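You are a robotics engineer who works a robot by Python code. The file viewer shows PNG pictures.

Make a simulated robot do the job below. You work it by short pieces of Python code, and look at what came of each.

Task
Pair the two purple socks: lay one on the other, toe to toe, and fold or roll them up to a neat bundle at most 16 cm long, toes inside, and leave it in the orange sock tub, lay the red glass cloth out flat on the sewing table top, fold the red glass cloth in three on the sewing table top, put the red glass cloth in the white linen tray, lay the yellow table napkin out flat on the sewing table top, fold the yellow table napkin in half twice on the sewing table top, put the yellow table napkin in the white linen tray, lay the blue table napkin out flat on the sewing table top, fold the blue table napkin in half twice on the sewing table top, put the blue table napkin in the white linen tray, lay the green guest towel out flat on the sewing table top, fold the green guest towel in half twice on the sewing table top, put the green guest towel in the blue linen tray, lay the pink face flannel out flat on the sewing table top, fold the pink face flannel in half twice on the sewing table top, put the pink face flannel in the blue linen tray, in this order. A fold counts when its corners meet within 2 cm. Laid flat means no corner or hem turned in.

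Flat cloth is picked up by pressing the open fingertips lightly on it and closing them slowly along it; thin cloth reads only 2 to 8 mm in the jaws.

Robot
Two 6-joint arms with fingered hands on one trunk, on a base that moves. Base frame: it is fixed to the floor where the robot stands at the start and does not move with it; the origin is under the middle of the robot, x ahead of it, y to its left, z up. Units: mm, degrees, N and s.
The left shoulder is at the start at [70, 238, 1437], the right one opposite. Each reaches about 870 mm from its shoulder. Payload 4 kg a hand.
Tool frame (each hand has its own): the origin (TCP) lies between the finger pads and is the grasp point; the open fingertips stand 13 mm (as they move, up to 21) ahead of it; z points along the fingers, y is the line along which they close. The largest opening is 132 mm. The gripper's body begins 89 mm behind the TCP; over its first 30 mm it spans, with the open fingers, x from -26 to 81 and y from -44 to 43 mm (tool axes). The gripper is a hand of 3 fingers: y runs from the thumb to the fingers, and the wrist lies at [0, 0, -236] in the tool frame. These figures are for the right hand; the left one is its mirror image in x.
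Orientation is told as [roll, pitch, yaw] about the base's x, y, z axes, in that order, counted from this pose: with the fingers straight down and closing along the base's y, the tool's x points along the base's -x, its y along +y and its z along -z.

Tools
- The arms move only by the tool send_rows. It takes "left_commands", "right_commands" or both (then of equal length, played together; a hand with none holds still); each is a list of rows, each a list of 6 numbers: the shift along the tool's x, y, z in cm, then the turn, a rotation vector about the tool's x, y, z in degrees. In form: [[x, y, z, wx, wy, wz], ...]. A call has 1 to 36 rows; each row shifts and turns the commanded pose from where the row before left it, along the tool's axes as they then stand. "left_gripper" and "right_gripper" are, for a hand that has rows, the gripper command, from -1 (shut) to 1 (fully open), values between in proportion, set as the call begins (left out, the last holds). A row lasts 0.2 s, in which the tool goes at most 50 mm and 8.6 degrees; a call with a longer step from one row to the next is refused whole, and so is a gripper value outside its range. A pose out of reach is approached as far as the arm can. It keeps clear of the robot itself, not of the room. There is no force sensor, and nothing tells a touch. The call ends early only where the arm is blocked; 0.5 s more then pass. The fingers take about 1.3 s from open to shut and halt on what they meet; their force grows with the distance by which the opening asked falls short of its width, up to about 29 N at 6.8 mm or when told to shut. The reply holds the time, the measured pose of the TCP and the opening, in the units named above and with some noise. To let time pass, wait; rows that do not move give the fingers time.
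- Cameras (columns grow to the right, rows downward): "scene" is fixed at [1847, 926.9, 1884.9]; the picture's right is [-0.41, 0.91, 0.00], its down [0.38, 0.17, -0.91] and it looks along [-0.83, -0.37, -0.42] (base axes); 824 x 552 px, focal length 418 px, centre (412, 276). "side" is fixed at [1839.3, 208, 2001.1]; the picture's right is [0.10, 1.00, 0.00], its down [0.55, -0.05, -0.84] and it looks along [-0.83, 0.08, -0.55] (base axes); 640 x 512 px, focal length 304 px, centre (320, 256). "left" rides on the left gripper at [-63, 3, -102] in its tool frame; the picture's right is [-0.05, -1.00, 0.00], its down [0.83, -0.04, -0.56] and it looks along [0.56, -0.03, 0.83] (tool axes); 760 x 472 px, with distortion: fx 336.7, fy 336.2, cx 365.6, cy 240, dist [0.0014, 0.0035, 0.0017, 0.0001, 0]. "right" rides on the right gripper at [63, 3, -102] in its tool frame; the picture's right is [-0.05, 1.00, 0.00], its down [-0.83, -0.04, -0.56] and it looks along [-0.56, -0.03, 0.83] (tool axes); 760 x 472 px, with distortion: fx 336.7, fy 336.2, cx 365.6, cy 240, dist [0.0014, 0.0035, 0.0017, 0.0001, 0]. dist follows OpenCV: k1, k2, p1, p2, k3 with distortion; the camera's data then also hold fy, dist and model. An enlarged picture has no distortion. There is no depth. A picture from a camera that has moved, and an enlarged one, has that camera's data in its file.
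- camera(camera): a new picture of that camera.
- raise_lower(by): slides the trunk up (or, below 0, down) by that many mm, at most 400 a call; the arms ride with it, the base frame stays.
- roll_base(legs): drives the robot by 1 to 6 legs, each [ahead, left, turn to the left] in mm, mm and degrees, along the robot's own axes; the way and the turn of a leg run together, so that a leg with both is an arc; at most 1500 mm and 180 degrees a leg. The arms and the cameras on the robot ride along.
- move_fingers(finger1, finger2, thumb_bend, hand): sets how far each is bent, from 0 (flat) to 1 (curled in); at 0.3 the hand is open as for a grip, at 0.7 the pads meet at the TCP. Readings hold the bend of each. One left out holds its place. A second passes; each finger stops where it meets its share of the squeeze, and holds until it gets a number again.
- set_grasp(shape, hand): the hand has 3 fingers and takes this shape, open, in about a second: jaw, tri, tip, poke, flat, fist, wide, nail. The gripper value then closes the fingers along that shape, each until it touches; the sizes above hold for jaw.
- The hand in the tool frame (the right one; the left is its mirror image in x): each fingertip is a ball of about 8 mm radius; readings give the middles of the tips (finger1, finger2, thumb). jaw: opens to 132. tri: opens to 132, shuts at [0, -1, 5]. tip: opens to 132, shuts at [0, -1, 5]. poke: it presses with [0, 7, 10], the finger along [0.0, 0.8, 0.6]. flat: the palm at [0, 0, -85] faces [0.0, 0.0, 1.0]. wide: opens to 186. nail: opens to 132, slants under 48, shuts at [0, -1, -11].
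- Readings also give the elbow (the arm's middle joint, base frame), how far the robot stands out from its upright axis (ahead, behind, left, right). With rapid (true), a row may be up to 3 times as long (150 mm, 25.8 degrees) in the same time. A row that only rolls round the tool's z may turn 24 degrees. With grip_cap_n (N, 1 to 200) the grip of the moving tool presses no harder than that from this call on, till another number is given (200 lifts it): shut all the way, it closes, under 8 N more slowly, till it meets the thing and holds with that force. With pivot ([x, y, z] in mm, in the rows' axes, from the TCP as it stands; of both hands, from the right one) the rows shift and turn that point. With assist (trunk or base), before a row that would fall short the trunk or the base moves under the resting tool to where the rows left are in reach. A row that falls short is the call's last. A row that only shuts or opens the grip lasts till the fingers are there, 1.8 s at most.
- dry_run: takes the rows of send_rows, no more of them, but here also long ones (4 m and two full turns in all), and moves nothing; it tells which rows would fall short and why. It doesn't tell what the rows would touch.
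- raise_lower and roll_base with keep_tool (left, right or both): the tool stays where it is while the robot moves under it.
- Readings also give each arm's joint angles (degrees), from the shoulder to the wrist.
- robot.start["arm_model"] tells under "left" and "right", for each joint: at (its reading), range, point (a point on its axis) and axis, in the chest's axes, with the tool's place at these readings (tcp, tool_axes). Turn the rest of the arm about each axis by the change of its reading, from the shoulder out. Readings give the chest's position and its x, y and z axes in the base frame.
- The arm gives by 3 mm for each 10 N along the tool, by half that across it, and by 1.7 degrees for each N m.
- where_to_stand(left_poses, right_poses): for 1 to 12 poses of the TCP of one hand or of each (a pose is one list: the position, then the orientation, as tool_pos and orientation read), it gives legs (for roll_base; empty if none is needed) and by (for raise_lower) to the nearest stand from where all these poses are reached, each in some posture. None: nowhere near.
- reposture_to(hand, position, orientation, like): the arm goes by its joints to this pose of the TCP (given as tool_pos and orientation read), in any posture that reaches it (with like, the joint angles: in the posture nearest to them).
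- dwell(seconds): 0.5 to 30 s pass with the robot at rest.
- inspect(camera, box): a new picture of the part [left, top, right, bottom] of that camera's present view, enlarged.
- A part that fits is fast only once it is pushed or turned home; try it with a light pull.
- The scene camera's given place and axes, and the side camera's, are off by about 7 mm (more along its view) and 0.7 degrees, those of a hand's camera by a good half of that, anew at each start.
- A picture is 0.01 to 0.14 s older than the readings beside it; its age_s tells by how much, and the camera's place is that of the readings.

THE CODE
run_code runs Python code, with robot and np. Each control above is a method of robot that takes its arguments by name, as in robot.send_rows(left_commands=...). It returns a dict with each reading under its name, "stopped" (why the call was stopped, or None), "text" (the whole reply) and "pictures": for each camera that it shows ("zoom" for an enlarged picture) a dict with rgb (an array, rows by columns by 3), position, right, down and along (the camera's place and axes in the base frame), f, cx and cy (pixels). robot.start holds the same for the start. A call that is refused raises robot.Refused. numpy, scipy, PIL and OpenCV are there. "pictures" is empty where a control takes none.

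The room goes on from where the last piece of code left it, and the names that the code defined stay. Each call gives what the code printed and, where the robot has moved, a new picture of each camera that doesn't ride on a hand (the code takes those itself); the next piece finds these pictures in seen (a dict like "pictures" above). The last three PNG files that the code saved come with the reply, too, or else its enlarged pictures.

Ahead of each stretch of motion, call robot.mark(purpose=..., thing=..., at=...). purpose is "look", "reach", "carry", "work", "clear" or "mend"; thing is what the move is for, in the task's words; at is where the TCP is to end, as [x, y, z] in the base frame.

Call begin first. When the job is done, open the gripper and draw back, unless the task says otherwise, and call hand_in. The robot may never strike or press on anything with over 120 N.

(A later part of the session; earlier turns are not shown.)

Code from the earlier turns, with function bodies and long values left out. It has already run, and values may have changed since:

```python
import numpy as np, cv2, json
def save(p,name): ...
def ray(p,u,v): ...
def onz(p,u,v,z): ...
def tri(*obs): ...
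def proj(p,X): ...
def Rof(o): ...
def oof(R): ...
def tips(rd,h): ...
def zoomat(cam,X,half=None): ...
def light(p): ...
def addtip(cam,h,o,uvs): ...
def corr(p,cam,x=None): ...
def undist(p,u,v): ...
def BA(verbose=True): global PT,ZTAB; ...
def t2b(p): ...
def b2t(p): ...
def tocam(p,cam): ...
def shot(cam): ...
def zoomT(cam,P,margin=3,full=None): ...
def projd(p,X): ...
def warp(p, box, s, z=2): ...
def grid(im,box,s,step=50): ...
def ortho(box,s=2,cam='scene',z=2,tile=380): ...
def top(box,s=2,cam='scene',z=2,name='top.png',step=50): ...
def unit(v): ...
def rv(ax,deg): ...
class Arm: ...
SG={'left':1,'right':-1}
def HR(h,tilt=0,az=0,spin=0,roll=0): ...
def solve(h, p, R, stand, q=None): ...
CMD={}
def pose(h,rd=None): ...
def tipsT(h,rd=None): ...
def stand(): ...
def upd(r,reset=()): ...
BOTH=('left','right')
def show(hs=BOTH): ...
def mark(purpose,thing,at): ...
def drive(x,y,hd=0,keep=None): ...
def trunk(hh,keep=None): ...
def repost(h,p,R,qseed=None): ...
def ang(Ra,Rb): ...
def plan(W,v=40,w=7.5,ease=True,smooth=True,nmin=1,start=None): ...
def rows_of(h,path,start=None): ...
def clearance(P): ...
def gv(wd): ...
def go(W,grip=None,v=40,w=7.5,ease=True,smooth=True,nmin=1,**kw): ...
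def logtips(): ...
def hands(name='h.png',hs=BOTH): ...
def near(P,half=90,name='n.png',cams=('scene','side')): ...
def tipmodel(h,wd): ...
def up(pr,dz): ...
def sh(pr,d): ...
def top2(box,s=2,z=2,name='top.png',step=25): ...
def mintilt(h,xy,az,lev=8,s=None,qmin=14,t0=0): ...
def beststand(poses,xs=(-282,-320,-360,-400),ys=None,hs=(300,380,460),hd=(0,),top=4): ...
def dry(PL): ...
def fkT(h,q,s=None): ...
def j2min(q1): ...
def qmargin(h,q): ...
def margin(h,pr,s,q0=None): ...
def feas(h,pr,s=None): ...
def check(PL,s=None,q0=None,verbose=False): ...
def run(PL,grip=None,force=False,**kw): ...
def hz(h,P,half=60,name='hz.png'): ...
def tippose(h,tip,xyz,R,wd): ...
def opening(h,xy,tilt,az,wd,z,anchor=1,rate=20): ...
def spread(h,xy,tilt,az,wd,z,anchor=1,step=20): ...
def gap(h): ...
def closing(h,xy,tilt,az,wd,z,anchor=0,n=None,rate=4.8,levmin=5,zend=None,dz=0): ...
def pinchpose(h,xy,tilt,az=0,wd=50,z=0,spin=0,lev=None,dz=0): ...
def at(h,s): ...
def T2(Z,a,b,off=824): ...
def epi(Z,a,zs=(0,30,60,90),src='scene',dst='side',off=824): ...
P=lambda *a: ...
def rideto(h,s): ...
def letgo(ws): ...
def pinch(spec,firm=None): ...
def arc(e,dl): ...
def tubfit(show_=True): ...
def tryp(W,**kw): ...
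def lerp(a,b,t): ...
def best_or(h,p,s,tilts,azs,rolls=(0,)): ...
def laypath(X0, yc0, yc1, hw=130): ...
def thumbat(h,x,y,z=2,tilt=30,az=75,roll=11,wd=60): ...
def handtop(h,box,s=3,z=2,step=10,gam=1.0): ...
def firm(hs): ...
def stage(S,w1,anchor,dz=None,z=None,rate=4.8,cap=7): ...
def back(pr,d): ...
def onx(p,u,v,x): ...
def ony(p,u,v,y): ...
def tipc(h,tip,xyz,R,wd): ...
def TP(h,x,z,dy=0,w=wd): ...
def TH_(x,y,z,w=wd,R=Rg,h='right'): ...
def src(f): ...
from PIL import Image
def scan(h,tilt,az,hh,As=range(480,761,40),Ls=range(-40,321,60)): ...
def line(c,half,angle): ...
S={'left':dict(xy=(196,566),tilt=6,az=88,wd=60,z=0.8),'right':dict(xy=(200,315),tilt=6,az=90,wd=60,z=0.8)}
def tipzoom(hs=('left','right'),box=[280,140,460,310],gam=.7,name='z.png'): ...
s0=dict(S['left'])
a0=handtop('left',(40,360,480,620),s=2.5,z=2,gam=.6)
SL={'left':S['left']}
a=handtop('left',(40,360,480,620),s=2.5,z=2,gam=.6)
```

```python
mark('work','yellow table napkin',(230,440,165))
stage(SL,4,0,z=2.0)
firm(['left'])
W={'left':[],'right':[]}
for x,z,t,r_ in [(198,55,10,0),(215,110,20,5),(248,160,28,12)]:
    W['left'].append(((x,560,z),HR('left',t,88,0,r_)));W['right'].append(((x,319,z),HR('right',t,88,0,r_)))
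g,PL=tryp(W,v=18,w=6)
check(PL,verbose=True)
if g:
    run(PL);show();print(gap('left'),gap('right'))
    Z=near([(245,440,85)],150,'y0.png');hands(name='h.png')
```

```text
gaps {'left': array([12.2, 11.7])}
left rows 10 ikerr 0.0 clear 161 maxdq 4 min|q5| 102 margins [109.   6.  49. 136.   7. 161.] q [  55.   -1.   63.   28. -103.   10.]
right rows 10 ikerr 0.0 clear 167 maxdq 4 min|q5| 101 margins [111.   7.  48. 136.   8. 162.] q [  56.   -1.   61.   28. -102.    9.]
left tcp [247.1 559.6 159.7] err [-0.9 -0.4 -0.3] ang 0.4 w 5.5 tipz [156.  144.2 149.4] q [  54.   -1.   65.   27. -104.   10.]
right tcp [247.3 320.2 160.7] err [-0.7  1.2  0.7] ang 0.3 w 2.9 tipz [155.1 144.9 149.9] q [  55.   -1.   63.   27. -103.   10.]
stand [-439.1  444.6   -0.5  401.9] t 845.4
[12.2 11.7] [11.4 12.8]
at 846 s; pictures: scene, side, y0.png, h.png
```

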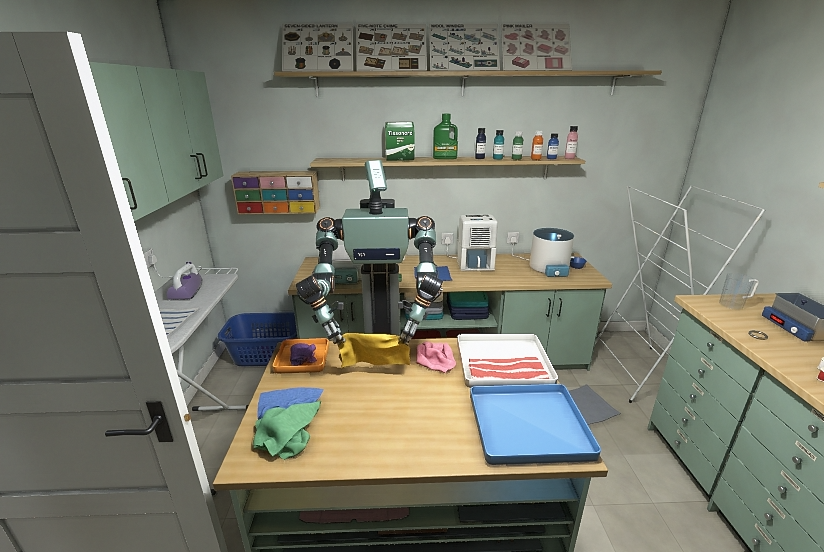

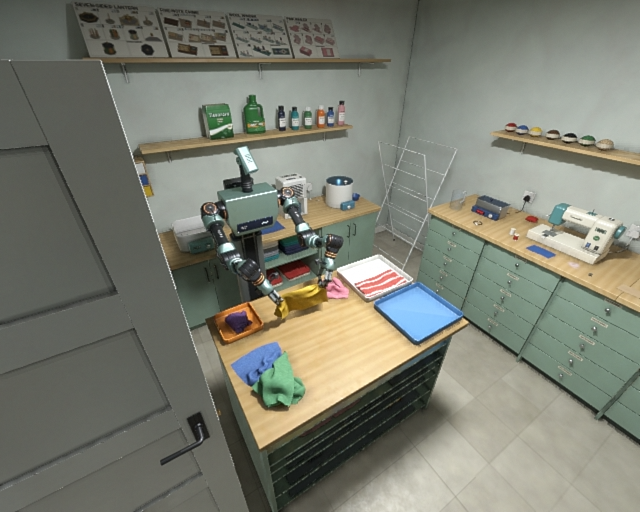

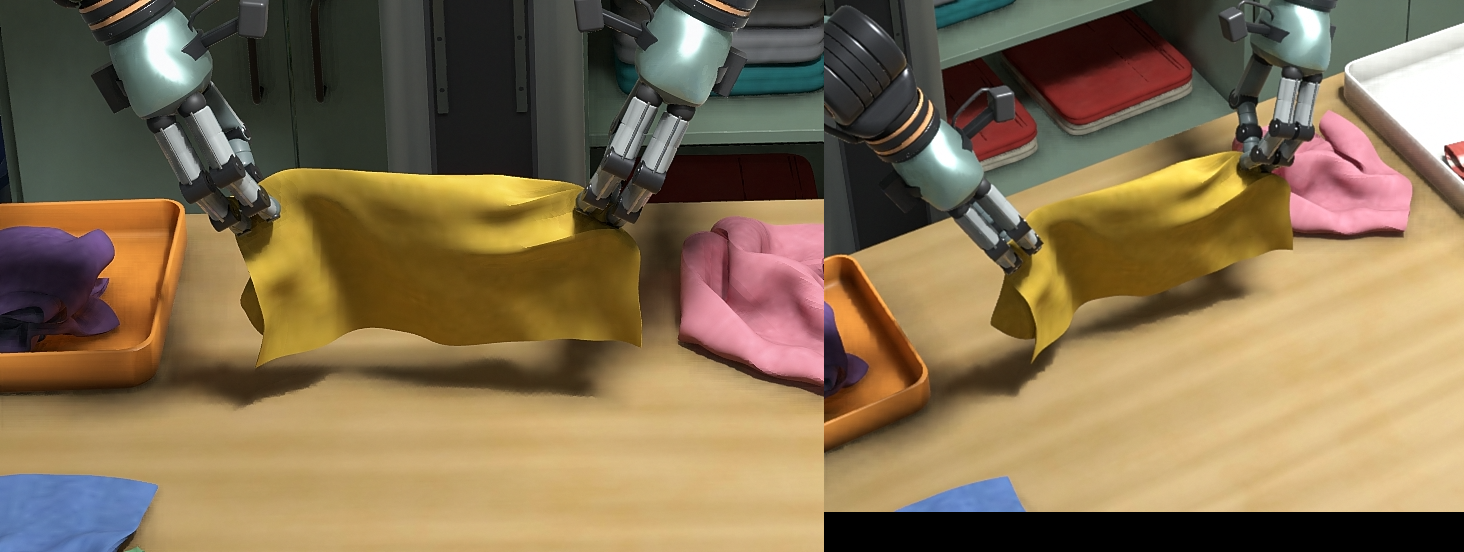

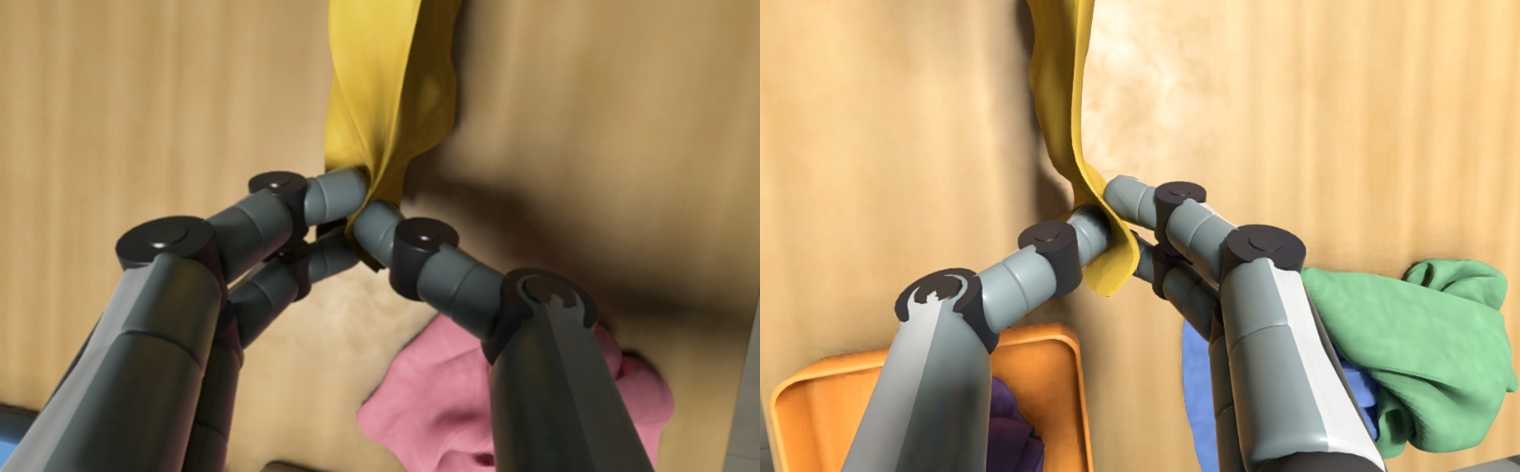

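```python
s=stand()
for t in (4,10,16):
    print(t,[[int(margin('left',(np.array([x,562,z]),HR('left',t,88,0,r_)),s)) for x,z,r_ in [(265,140,20),(215,90,30),(160,40,40),(140,26,42)]]])
W={'left':[((262,563,142),HR('left',8,88,0,20))],'right':[((262,317,142),HR('right',8,88,0,20))]}
g,PL=tryp(W,v=18,w=6)
if g:
    run(PL);show();print(gap('left'),gap('right'))
    Z=near([(255,440,75)],150,'y0.png');hands(name='h.png')
```

```text
4 [[13, -8, -27, -42]]
10 [[16, 0, -16, -19]]
16 [[17, 7, -5, -7]]
left tcp [261.1 562.6 140.7] err [-0.9 -0.4 -1.3] ang 0.5 w 5.5 tipz [133.5 129.8 129.7] q [  50.  -10.   70.   -2. -100.    7.]
right tcp [261.8 317.2 142.7] err [-0.2  0.2  0.7] ang 0.2 w 2.9 tipz [133.4 131.1 130.6] q [ 52. -11.  68.  -2. -99.   7.]
stand [-439.2  444.6   -0.5  401.9] t 847.8
[12.2 11.7] [11.4 12.8]
at 849 s; pictures: scene, side, y0.png, h.png
```

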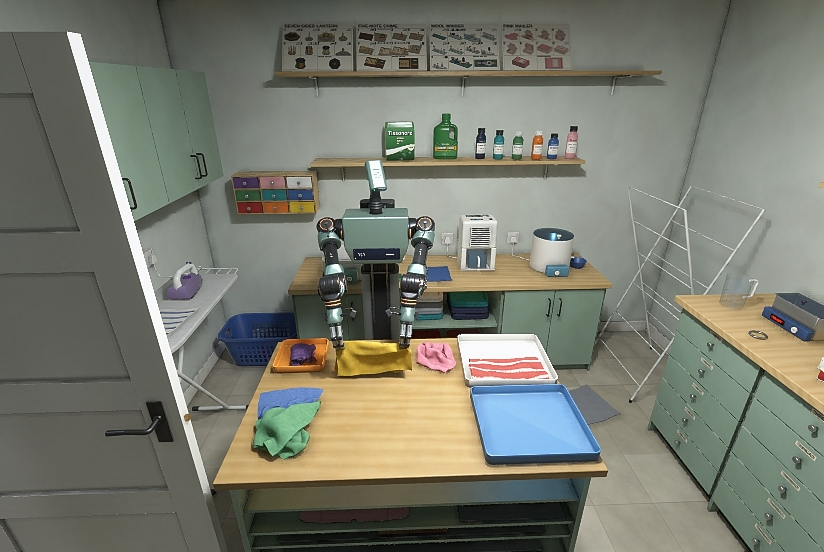

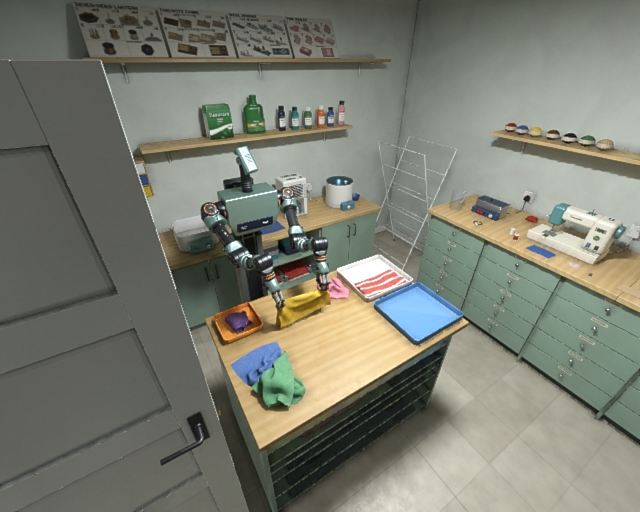

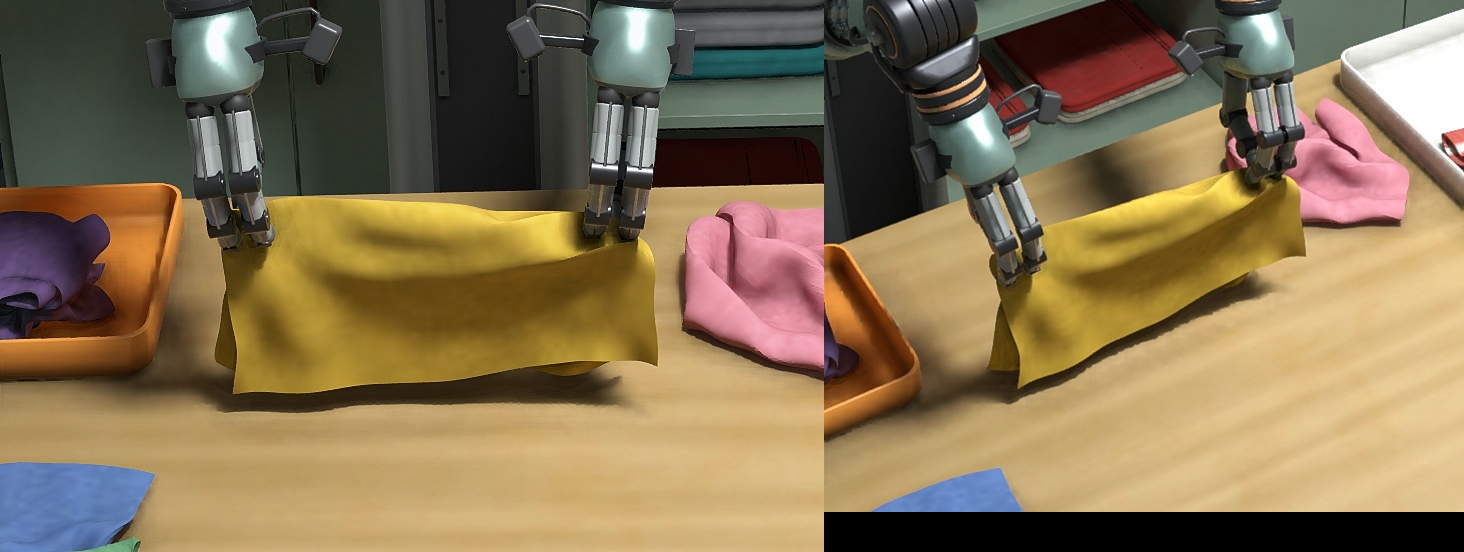

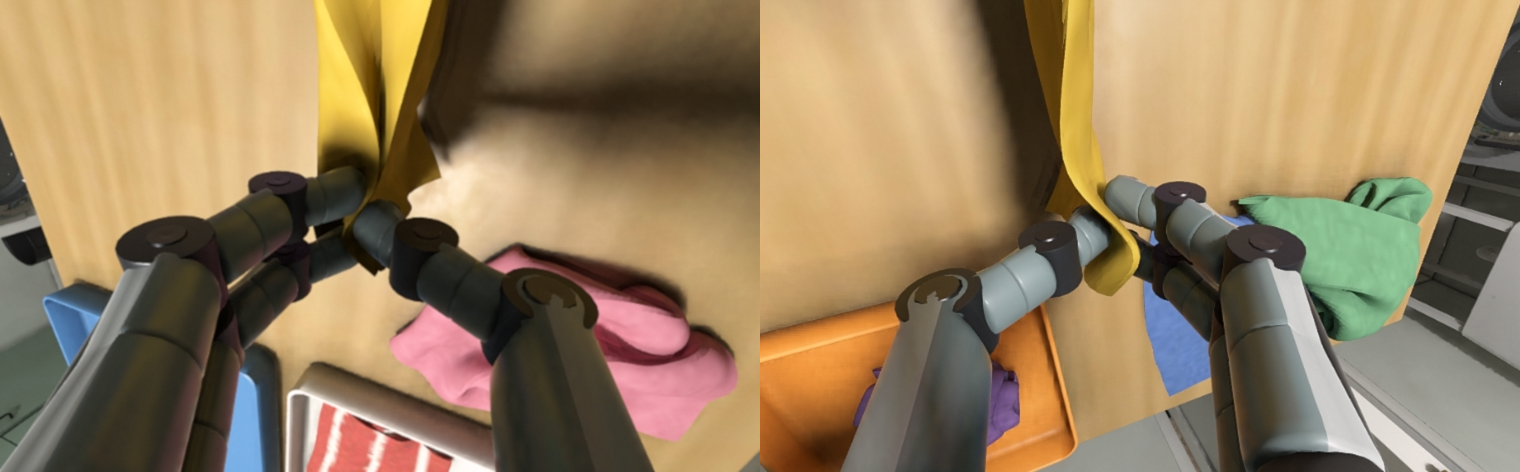

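```python
print('FL',T2(Z,(657,365),(1305,256)))
print('near low',T2(Z,(575,374),(1237,286)))
print('FR',T2(Z,(234,392),(1018,387)))
print('NR',T2(Z,(215,360),(988,370)))
r=robot.inspect(camera='left',box=[380,40,500,220]);im=r['pictures']['zoom']['rgb'].astype(float)
Image.fromarray((255*(im/255)**0.6).astype('uint8')).save('z.png')
Pl=shot('left')
for z in (10,20,30,40): print(z,onz(Pl,440,178,z),onz(Pl,418,105,z))
```

```text
FL (array([293.8, 590.3,  47.1]), [0.3, 0.3])
near low (array([265.6, 533.8,  17.6]), [2.5, 2.5])
FR (array([278. , 302.1,  21.4]), [1.1, 1.1])
NR (array([252.1, 286.2,  28.5]), [1.5, 1.5])
10 [250.6 571.1  10. ] [272.5 527.3  10. ]
20 [249.5 568.5  20. ] [270.5 526.6  20. ]
30 [248.5 565.9  30. ] [268.4 526.   30. ]
40 [247.4 563.3  40. ] [266.4 525.3  40. ]
at 849 s; pictures: z.png
```

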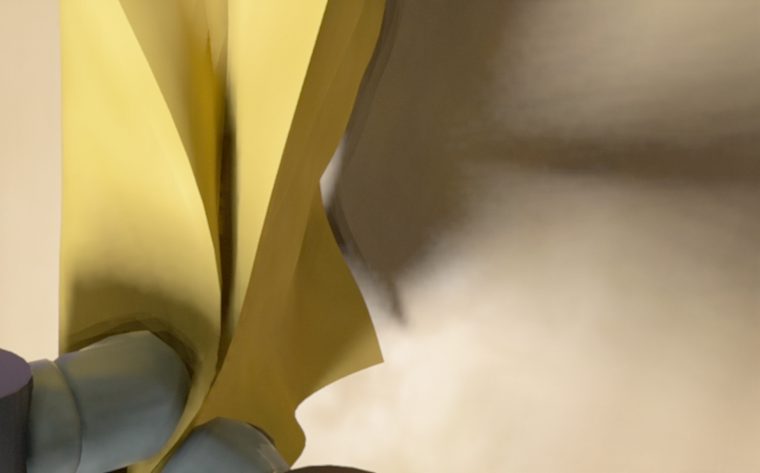

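```python
W={'left':[],'right':[]}
for x,z,t,r_ in [(252,124,8,22),(222,96,12,25),(182,60,17,28),(148,34,22,31),(134,24,25,33)]:
    W['left'].append(((x,562.5,z),HR('left',t,88,0,r_)));W['right'].append(((x,317.5,z),HR('right',t,88,0,r_)))
g,PL=tryp(W,v=16,w=6)
check(PL,verbose=True)
if g:
    run(PL);show()
    Z=near([(200,440,15)],140,'y0.png');top2((20,330,250,610),s=2,z=4,name='top.png')
```

```text
left rows 12 ikerr 0.0 clear 131 maxdq 5 min|q5| 83 margins [ 76.   2.  39. 144.  17. 165.] q [ 10.  -4. 105.  20. -83.  -2.]
right rows 12 ikerr 0.0 clear 132 maxdq 5 min|q5| 83 margins [ 77.   2.  40. 144.  17. 166.] q [ 11.  -4. 104.  20. -83.  -3.]
left tcp [133.3 563.3  23.3] err [-0.7  0.8 -0.7] ang 0.3 w 5.5 tipz [20.6 11.3 11.1] q [ 10.  -4. 106.  20. -83.  -2.]
right tcp [133.6 318.1  23.5] err [-0.4  0.6 -0.5] ang 0.4 w 2.9 tipz [18.1  9.4 10. ] q [ 11.  -5. 105.  20. -84.  -3.]
stand [-441.1  442.8   -0.5  403.2] t 851.7
at 852 s; pictures: scene, side, y0.png, top.png
```

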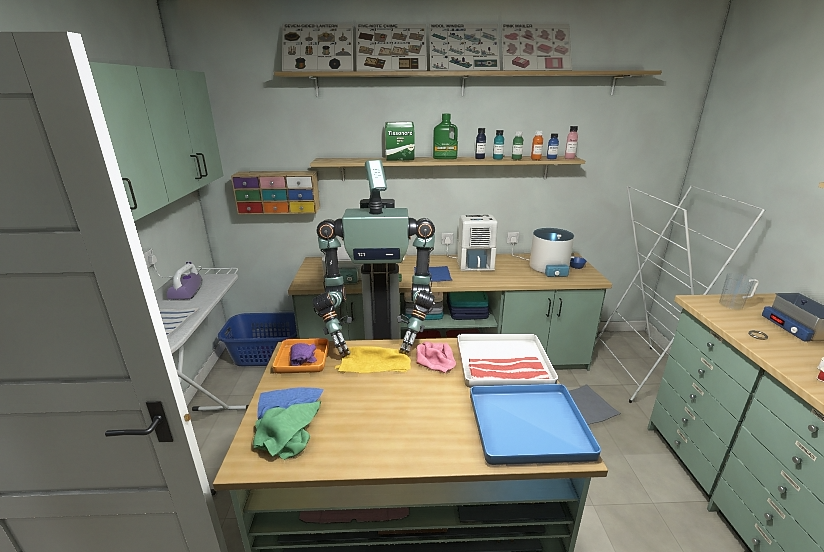

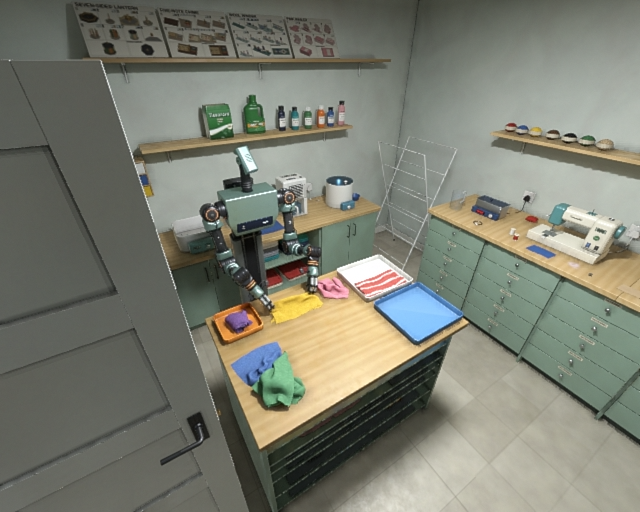

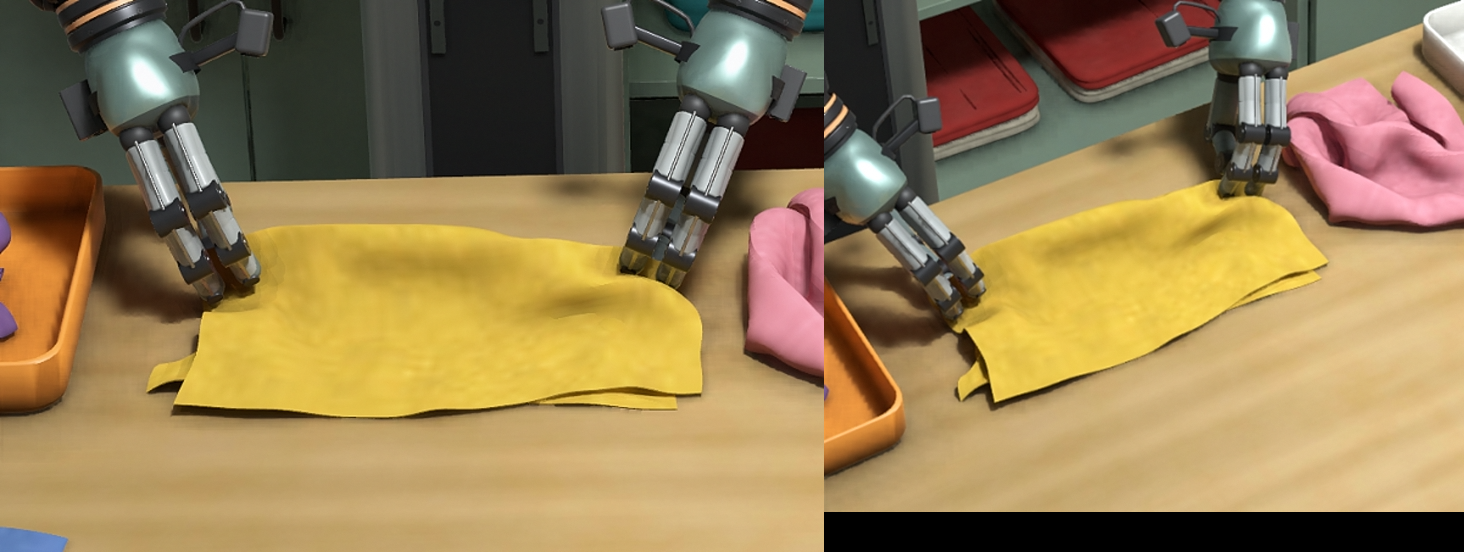

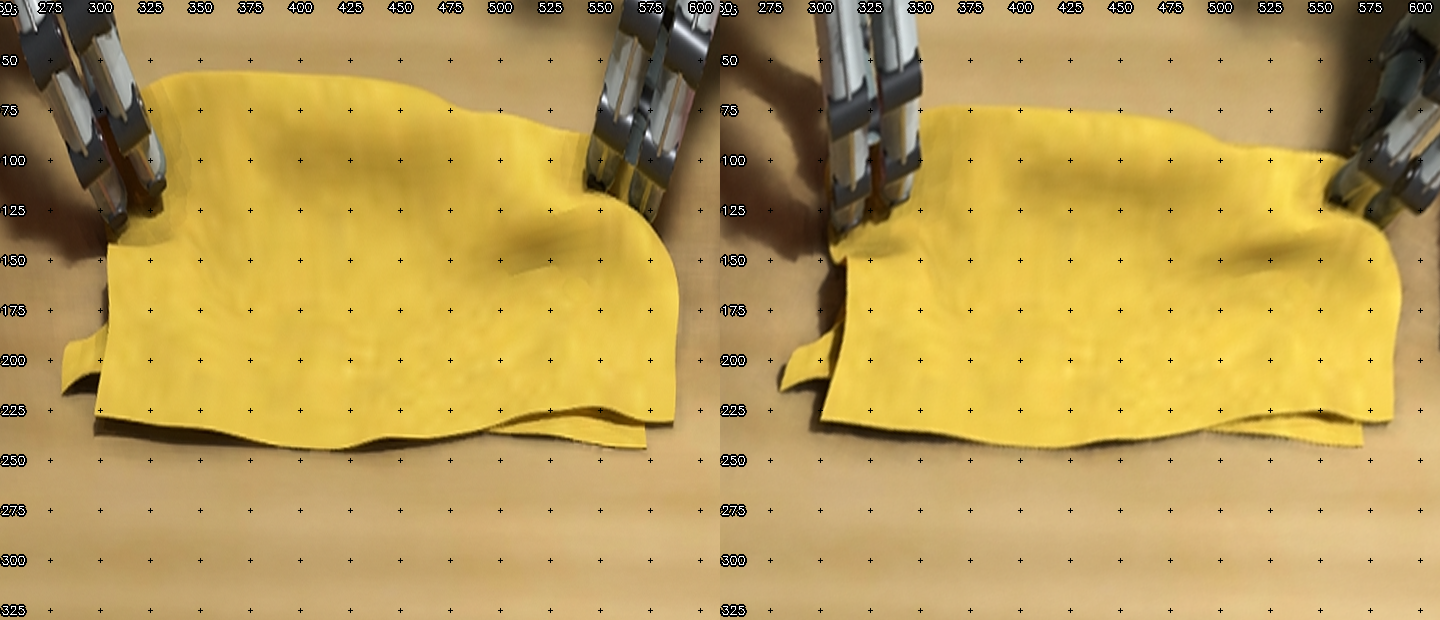

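```python
mark('clear','yellow table napkin',(60,440,70))
T0={h:CMD[h][0]+CMD[h][1]@tipmodel(h,5)[2] for h in BOTH}
W={h:[tipc(h,2,T0[h]+np.array([-4,0,-2]),HR(h,27,88,0,36),22),tipc(h,2,T0[h]+np.array([-18,0,-4]),HR(h,30,88,0,42),40),tipc(h,2,T0[h]+np.array([-48,SG[h]*4,-3]),HR(h,32,88,0,44),44),tipc(h,2,T0[h]+np.array([-72,SG[h]*8,22]),HR(h,34,88,0,36),44)] for h in BOTH}
g,PL=tryp(W,v=[9,10,14,16],w=6)
check(PL,verbose=True)
if g:
    run(PL,grip={'left':44,'right':44},grip_cap_n=200);show()
    Z=near([(180,440,15)],140,'y0.png');top2((20,330,250,610),s=2,z=4,name='top.png')
```

```text
left rows 7 ikerr 0.0 clear 126 maxdq 6 min|q5| 71 margins [ 66.   7.  26. 126.  33. 164.] q [  2.   7. 118.  38. -82.   1.]
right rows 7 ikerr 0.0 clear 126 maxdq 6 min|q5| 72 margins [ 66.   6.  27. 126.  32. 163.] q [  3.   6. 117.  38. -83.  -0.]
left tcp [ 76.8 570.8  56.6] err [-0.6 -0.8 -1. ] ang 0.6 w 43.6 tipz [68.9 58.  28. ] q [  1.   6. 119.  37. -82.   0.]
right tcp [ 78.  307.6  56.4] err [ 0.6 -0.8 -1.2] ang 0.2 w 43.7 tipz [68.2 57.7 27.7] q [  3.   6. 117.  39. -82.   0.]
stand [-441.   444.3   -0.5  403.1] t 854.7
at 855 s; pictures: scene, side, y0.png, top.png
```

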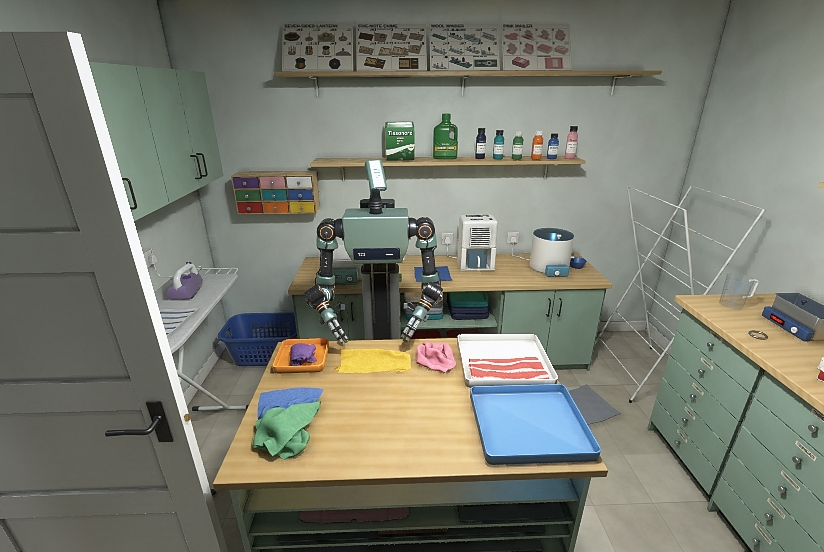

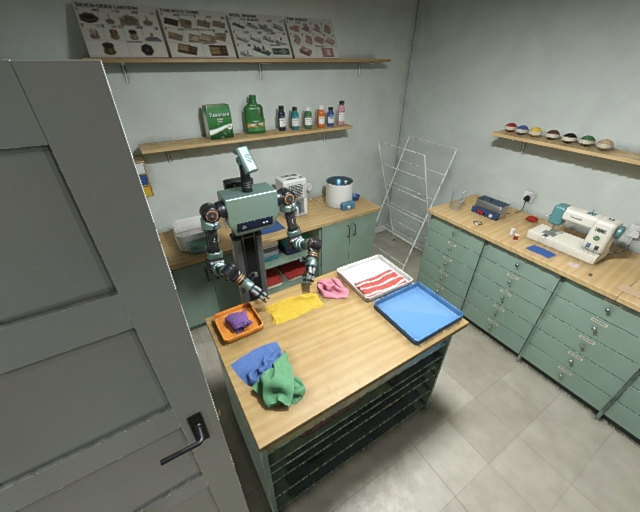

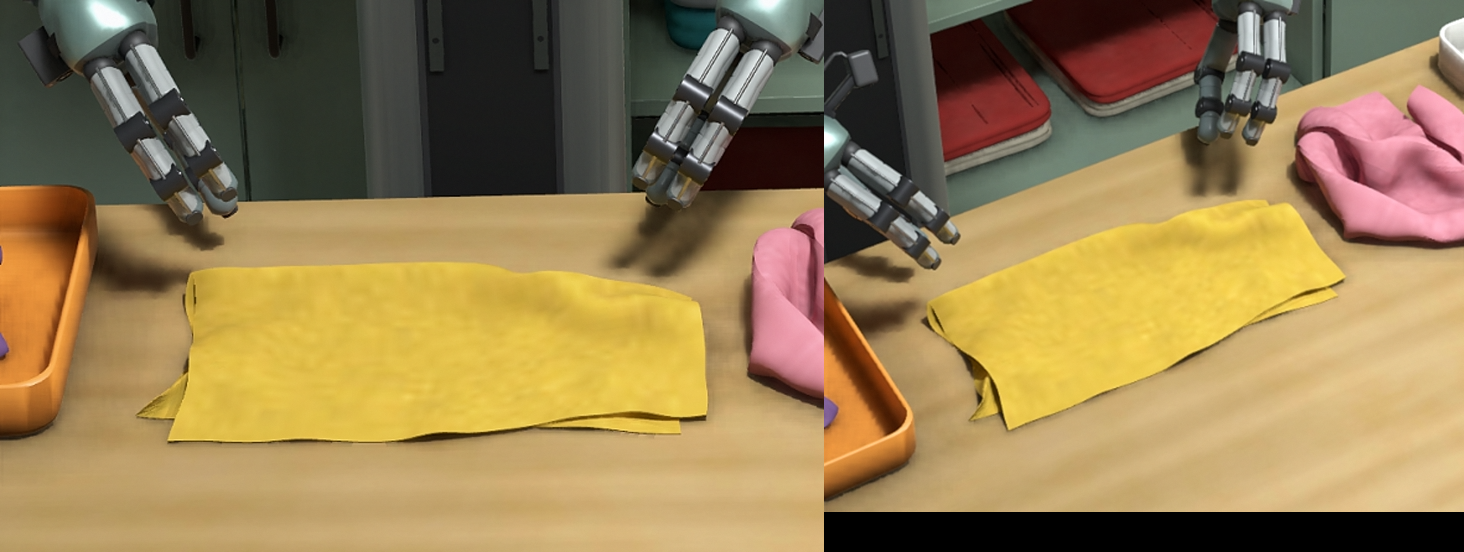

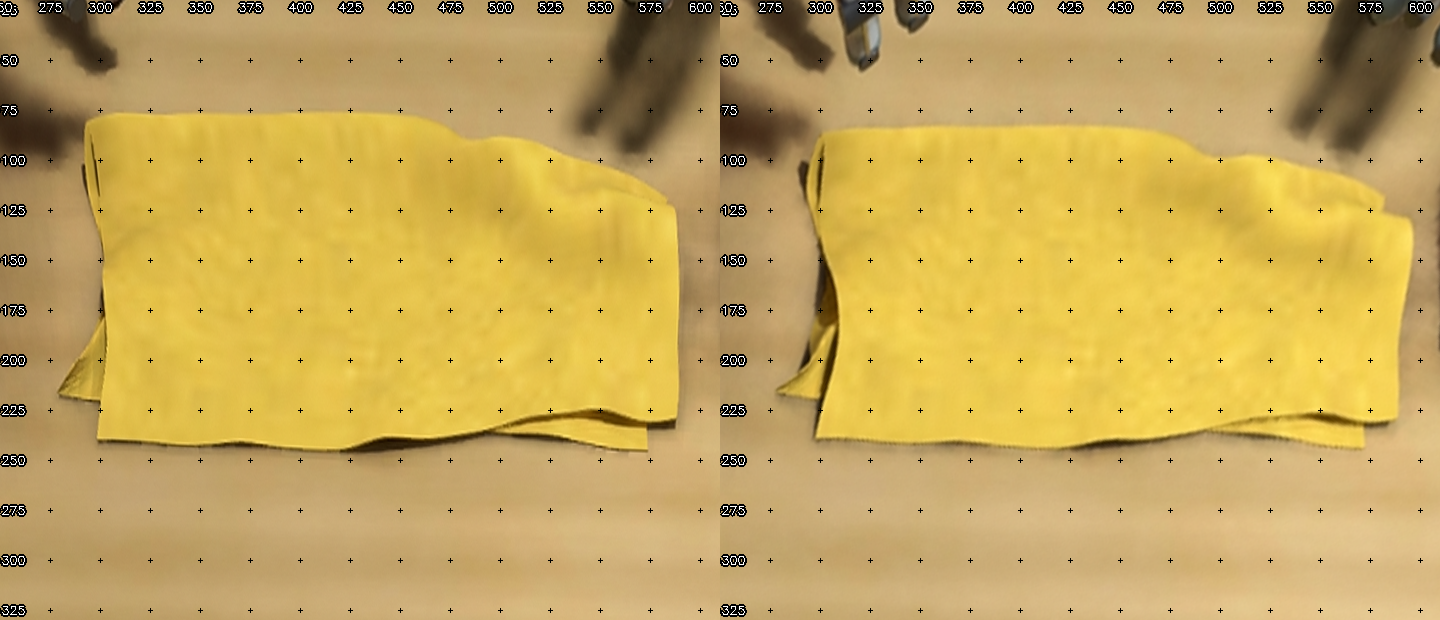

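```python
mark('mend','yellow table napkin',(215,440,30))
W={'left':[thumbat('left',130,580,42),thumbat('left',205,586,28)],'right':[thumbat('right',135,300,42),thumbat('right',205,290,28)]}
g,PL=tryp(W,v=25,w=7)
if g:
    run(PL,grip={'left':60,'right':60});show()
    a=handtop('left',(70,290,500,620),s=3.3,z=4,gam=.7);b=handtop('right',(70,290,260,380),s=3.3,z=4,gam=.8)
    Image.fromarray(np.hstack([b,a])).save('top.png');hands(name='h.png')
```

```text
left tcp [241.1 596.3  47. ] err [ 0.3 -1.4  0.1] ang 0.4 w 59.2 tipz [47.9 36.3 27.6] q [ 40.   3.  68.  28. -90.  16.]
right tcp [241.5 278.3  47.3] err [ 0.7 -0.   0.4] ang 0.3 w 59.4 tipz [47.9 35.1 29.2] q [ 42.   3.  65.  29. -89.  14.]
stand [-439.   443.3   -0.5  402.4] t 857.0
at 857 s; pictures: scene, side, top.png, h.png
```

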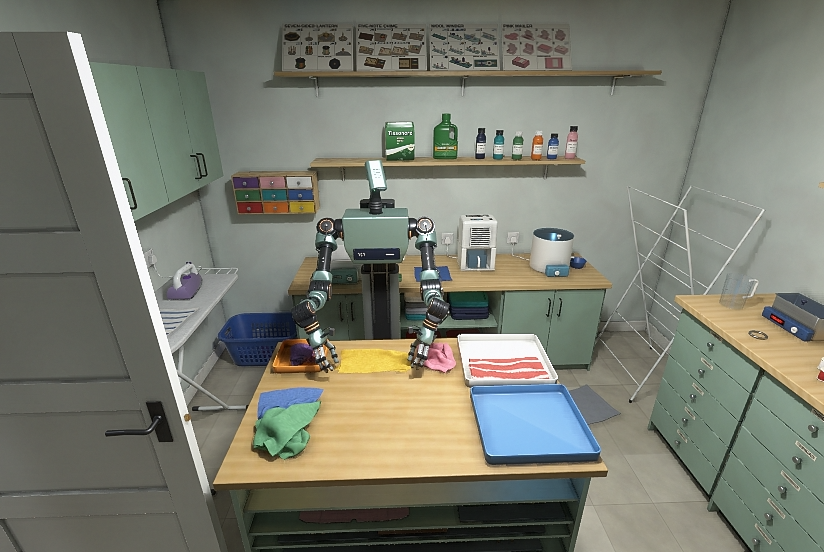

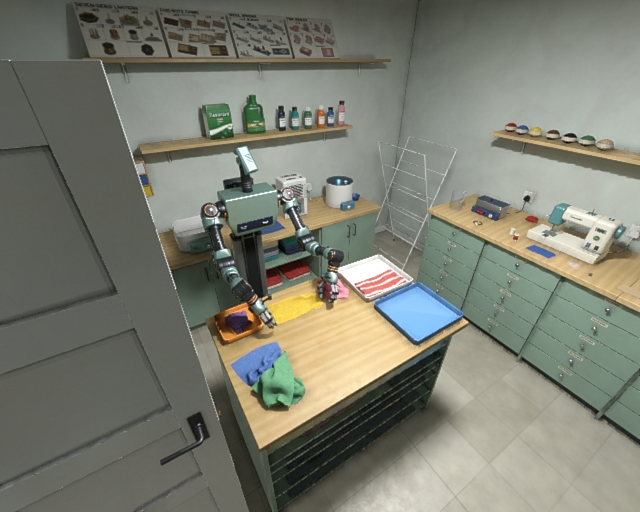

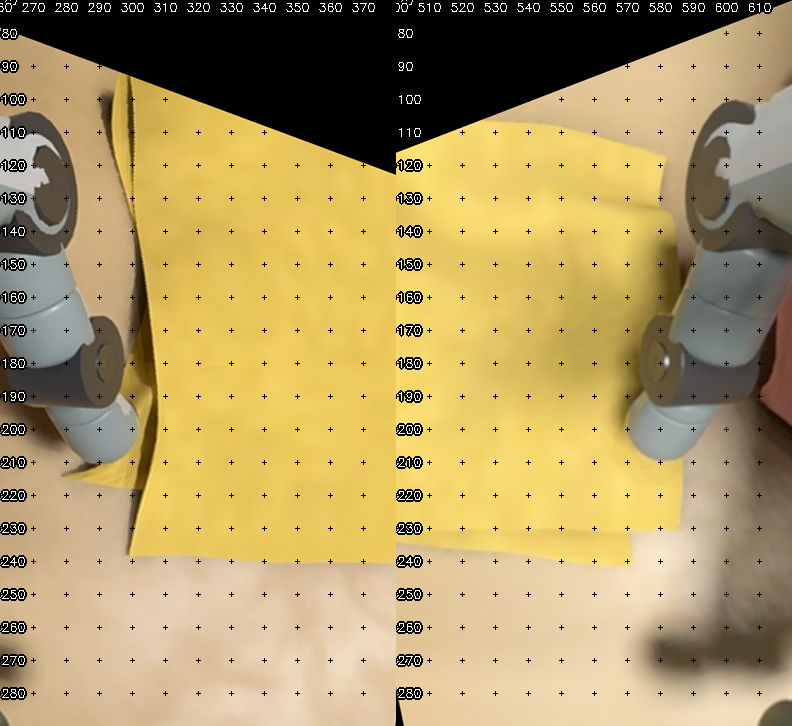

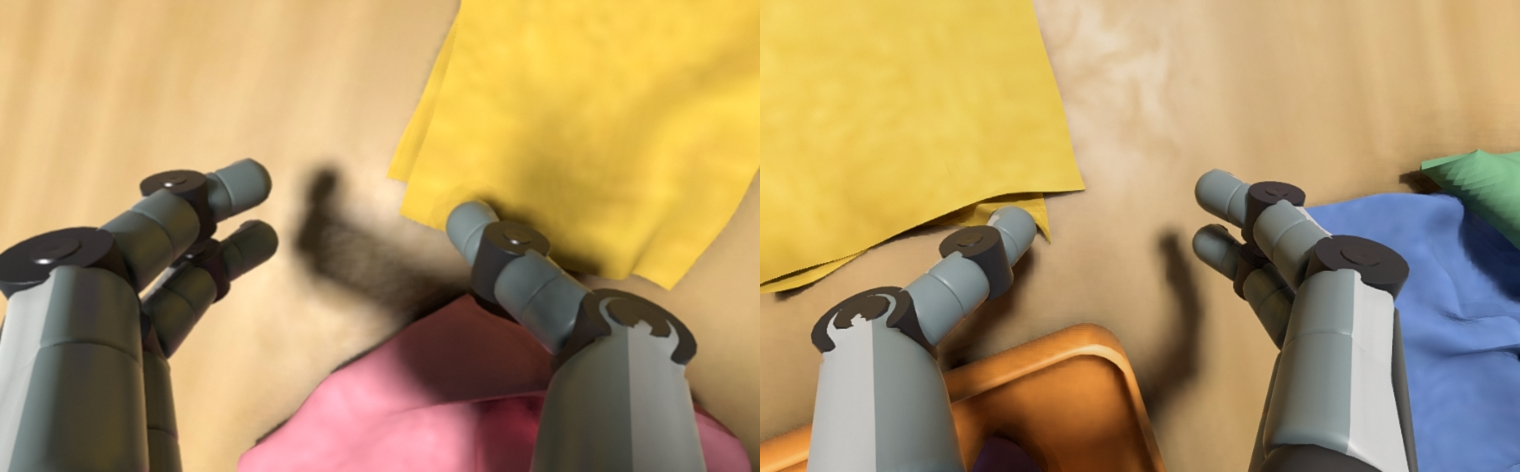

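```python
W={'left':[thumbat('left',213,584,10),thumbat('left',213,584,1.5)],'right':[thumbat('right',213,290,10),thumbat('right',213,290,1.5)]}
g,PL=tryp(W,v=[12,5]);run(PL)
W={'left':[thumbat('left',232,579,1.5),thumbat('left',255,574,1.5)],'right':[thumbat('right',228,292,1.5),thumbat('right',228.5,292,1.5)]}
g,PL=tryp(W,v=7);run(PL);show()
a=handtop('left',(70,290,500,620),s=3.3,z=4,gam=.7);b=handtop('right',(70,290,260,380),s=3.3,z=4,gam=.8)
Image.fromarray(np.hstack([b,a])).save('h.png');Z=near([(180,440,15)],140,'y0.png');top2((20,330,250,610),s=2,z=4,name='top.png')
```

```text
left tcp [288.3 588.1  24.2] err [-2.5  2.4  3.8] ang 0.1 w 59.3 tipz [24.9 13.2  5.4] q [ 53.   2.  41.  28. -77.   9.]
right tcp [263.3 280.7  23.6] err [-1.   0.4  3.2] ang 0.4 w 59.2 tipz [24.1 11.3  5. ] q [ 47.   2.  51.  29. -82.  10.]
stand [-440.8  444.2   -0.4  403.4] t 860.1
at 860 s; pictures: scene, side, h.png, y0.png, top.png
```

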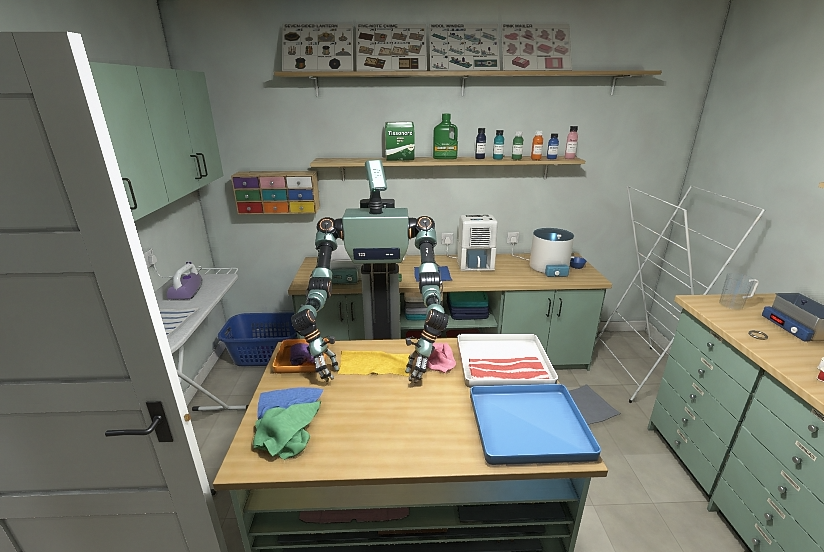

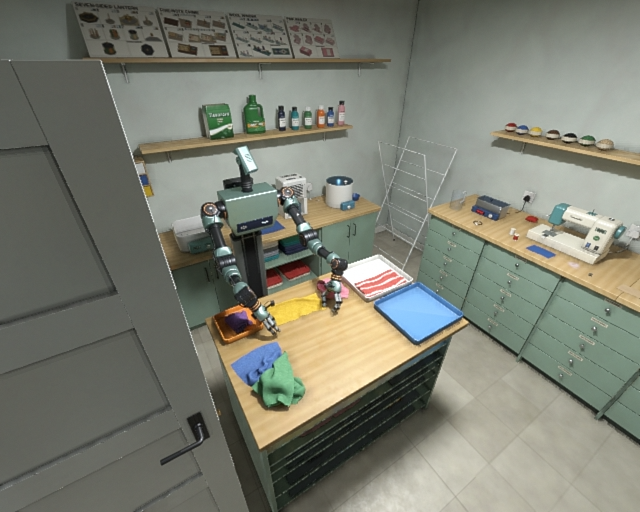

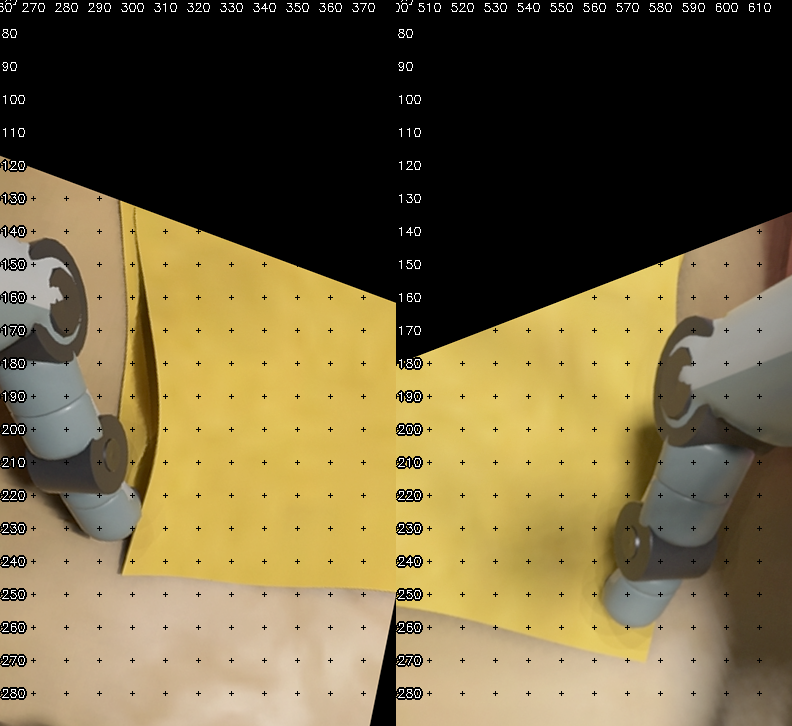

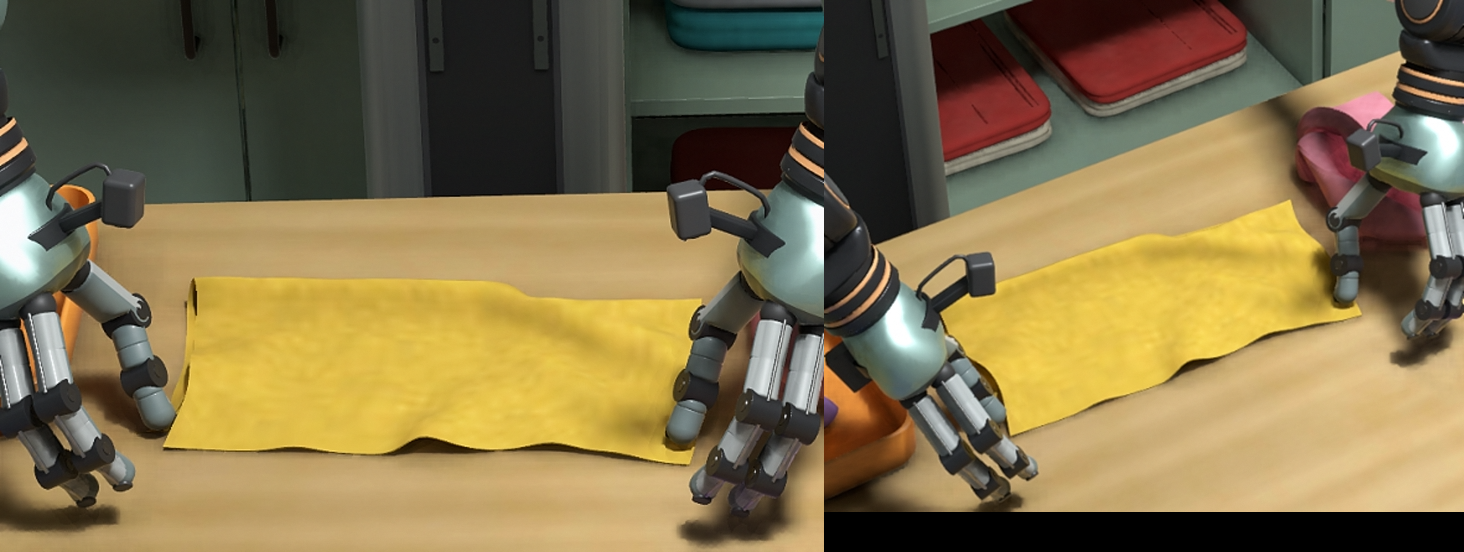

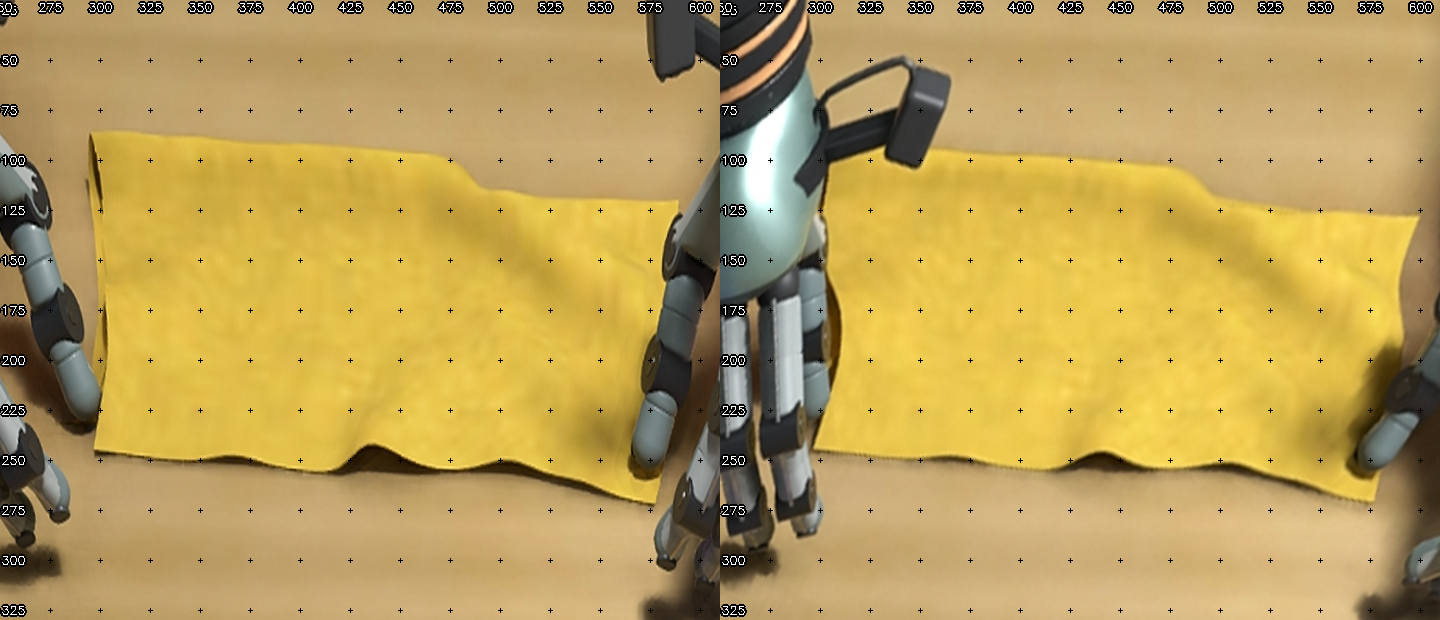

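```python
hands(name='h.png');Z=near([(170,570,10)],60,'y0.png')
```

```text
at 860 s; pictures: h.png, y0.png
```

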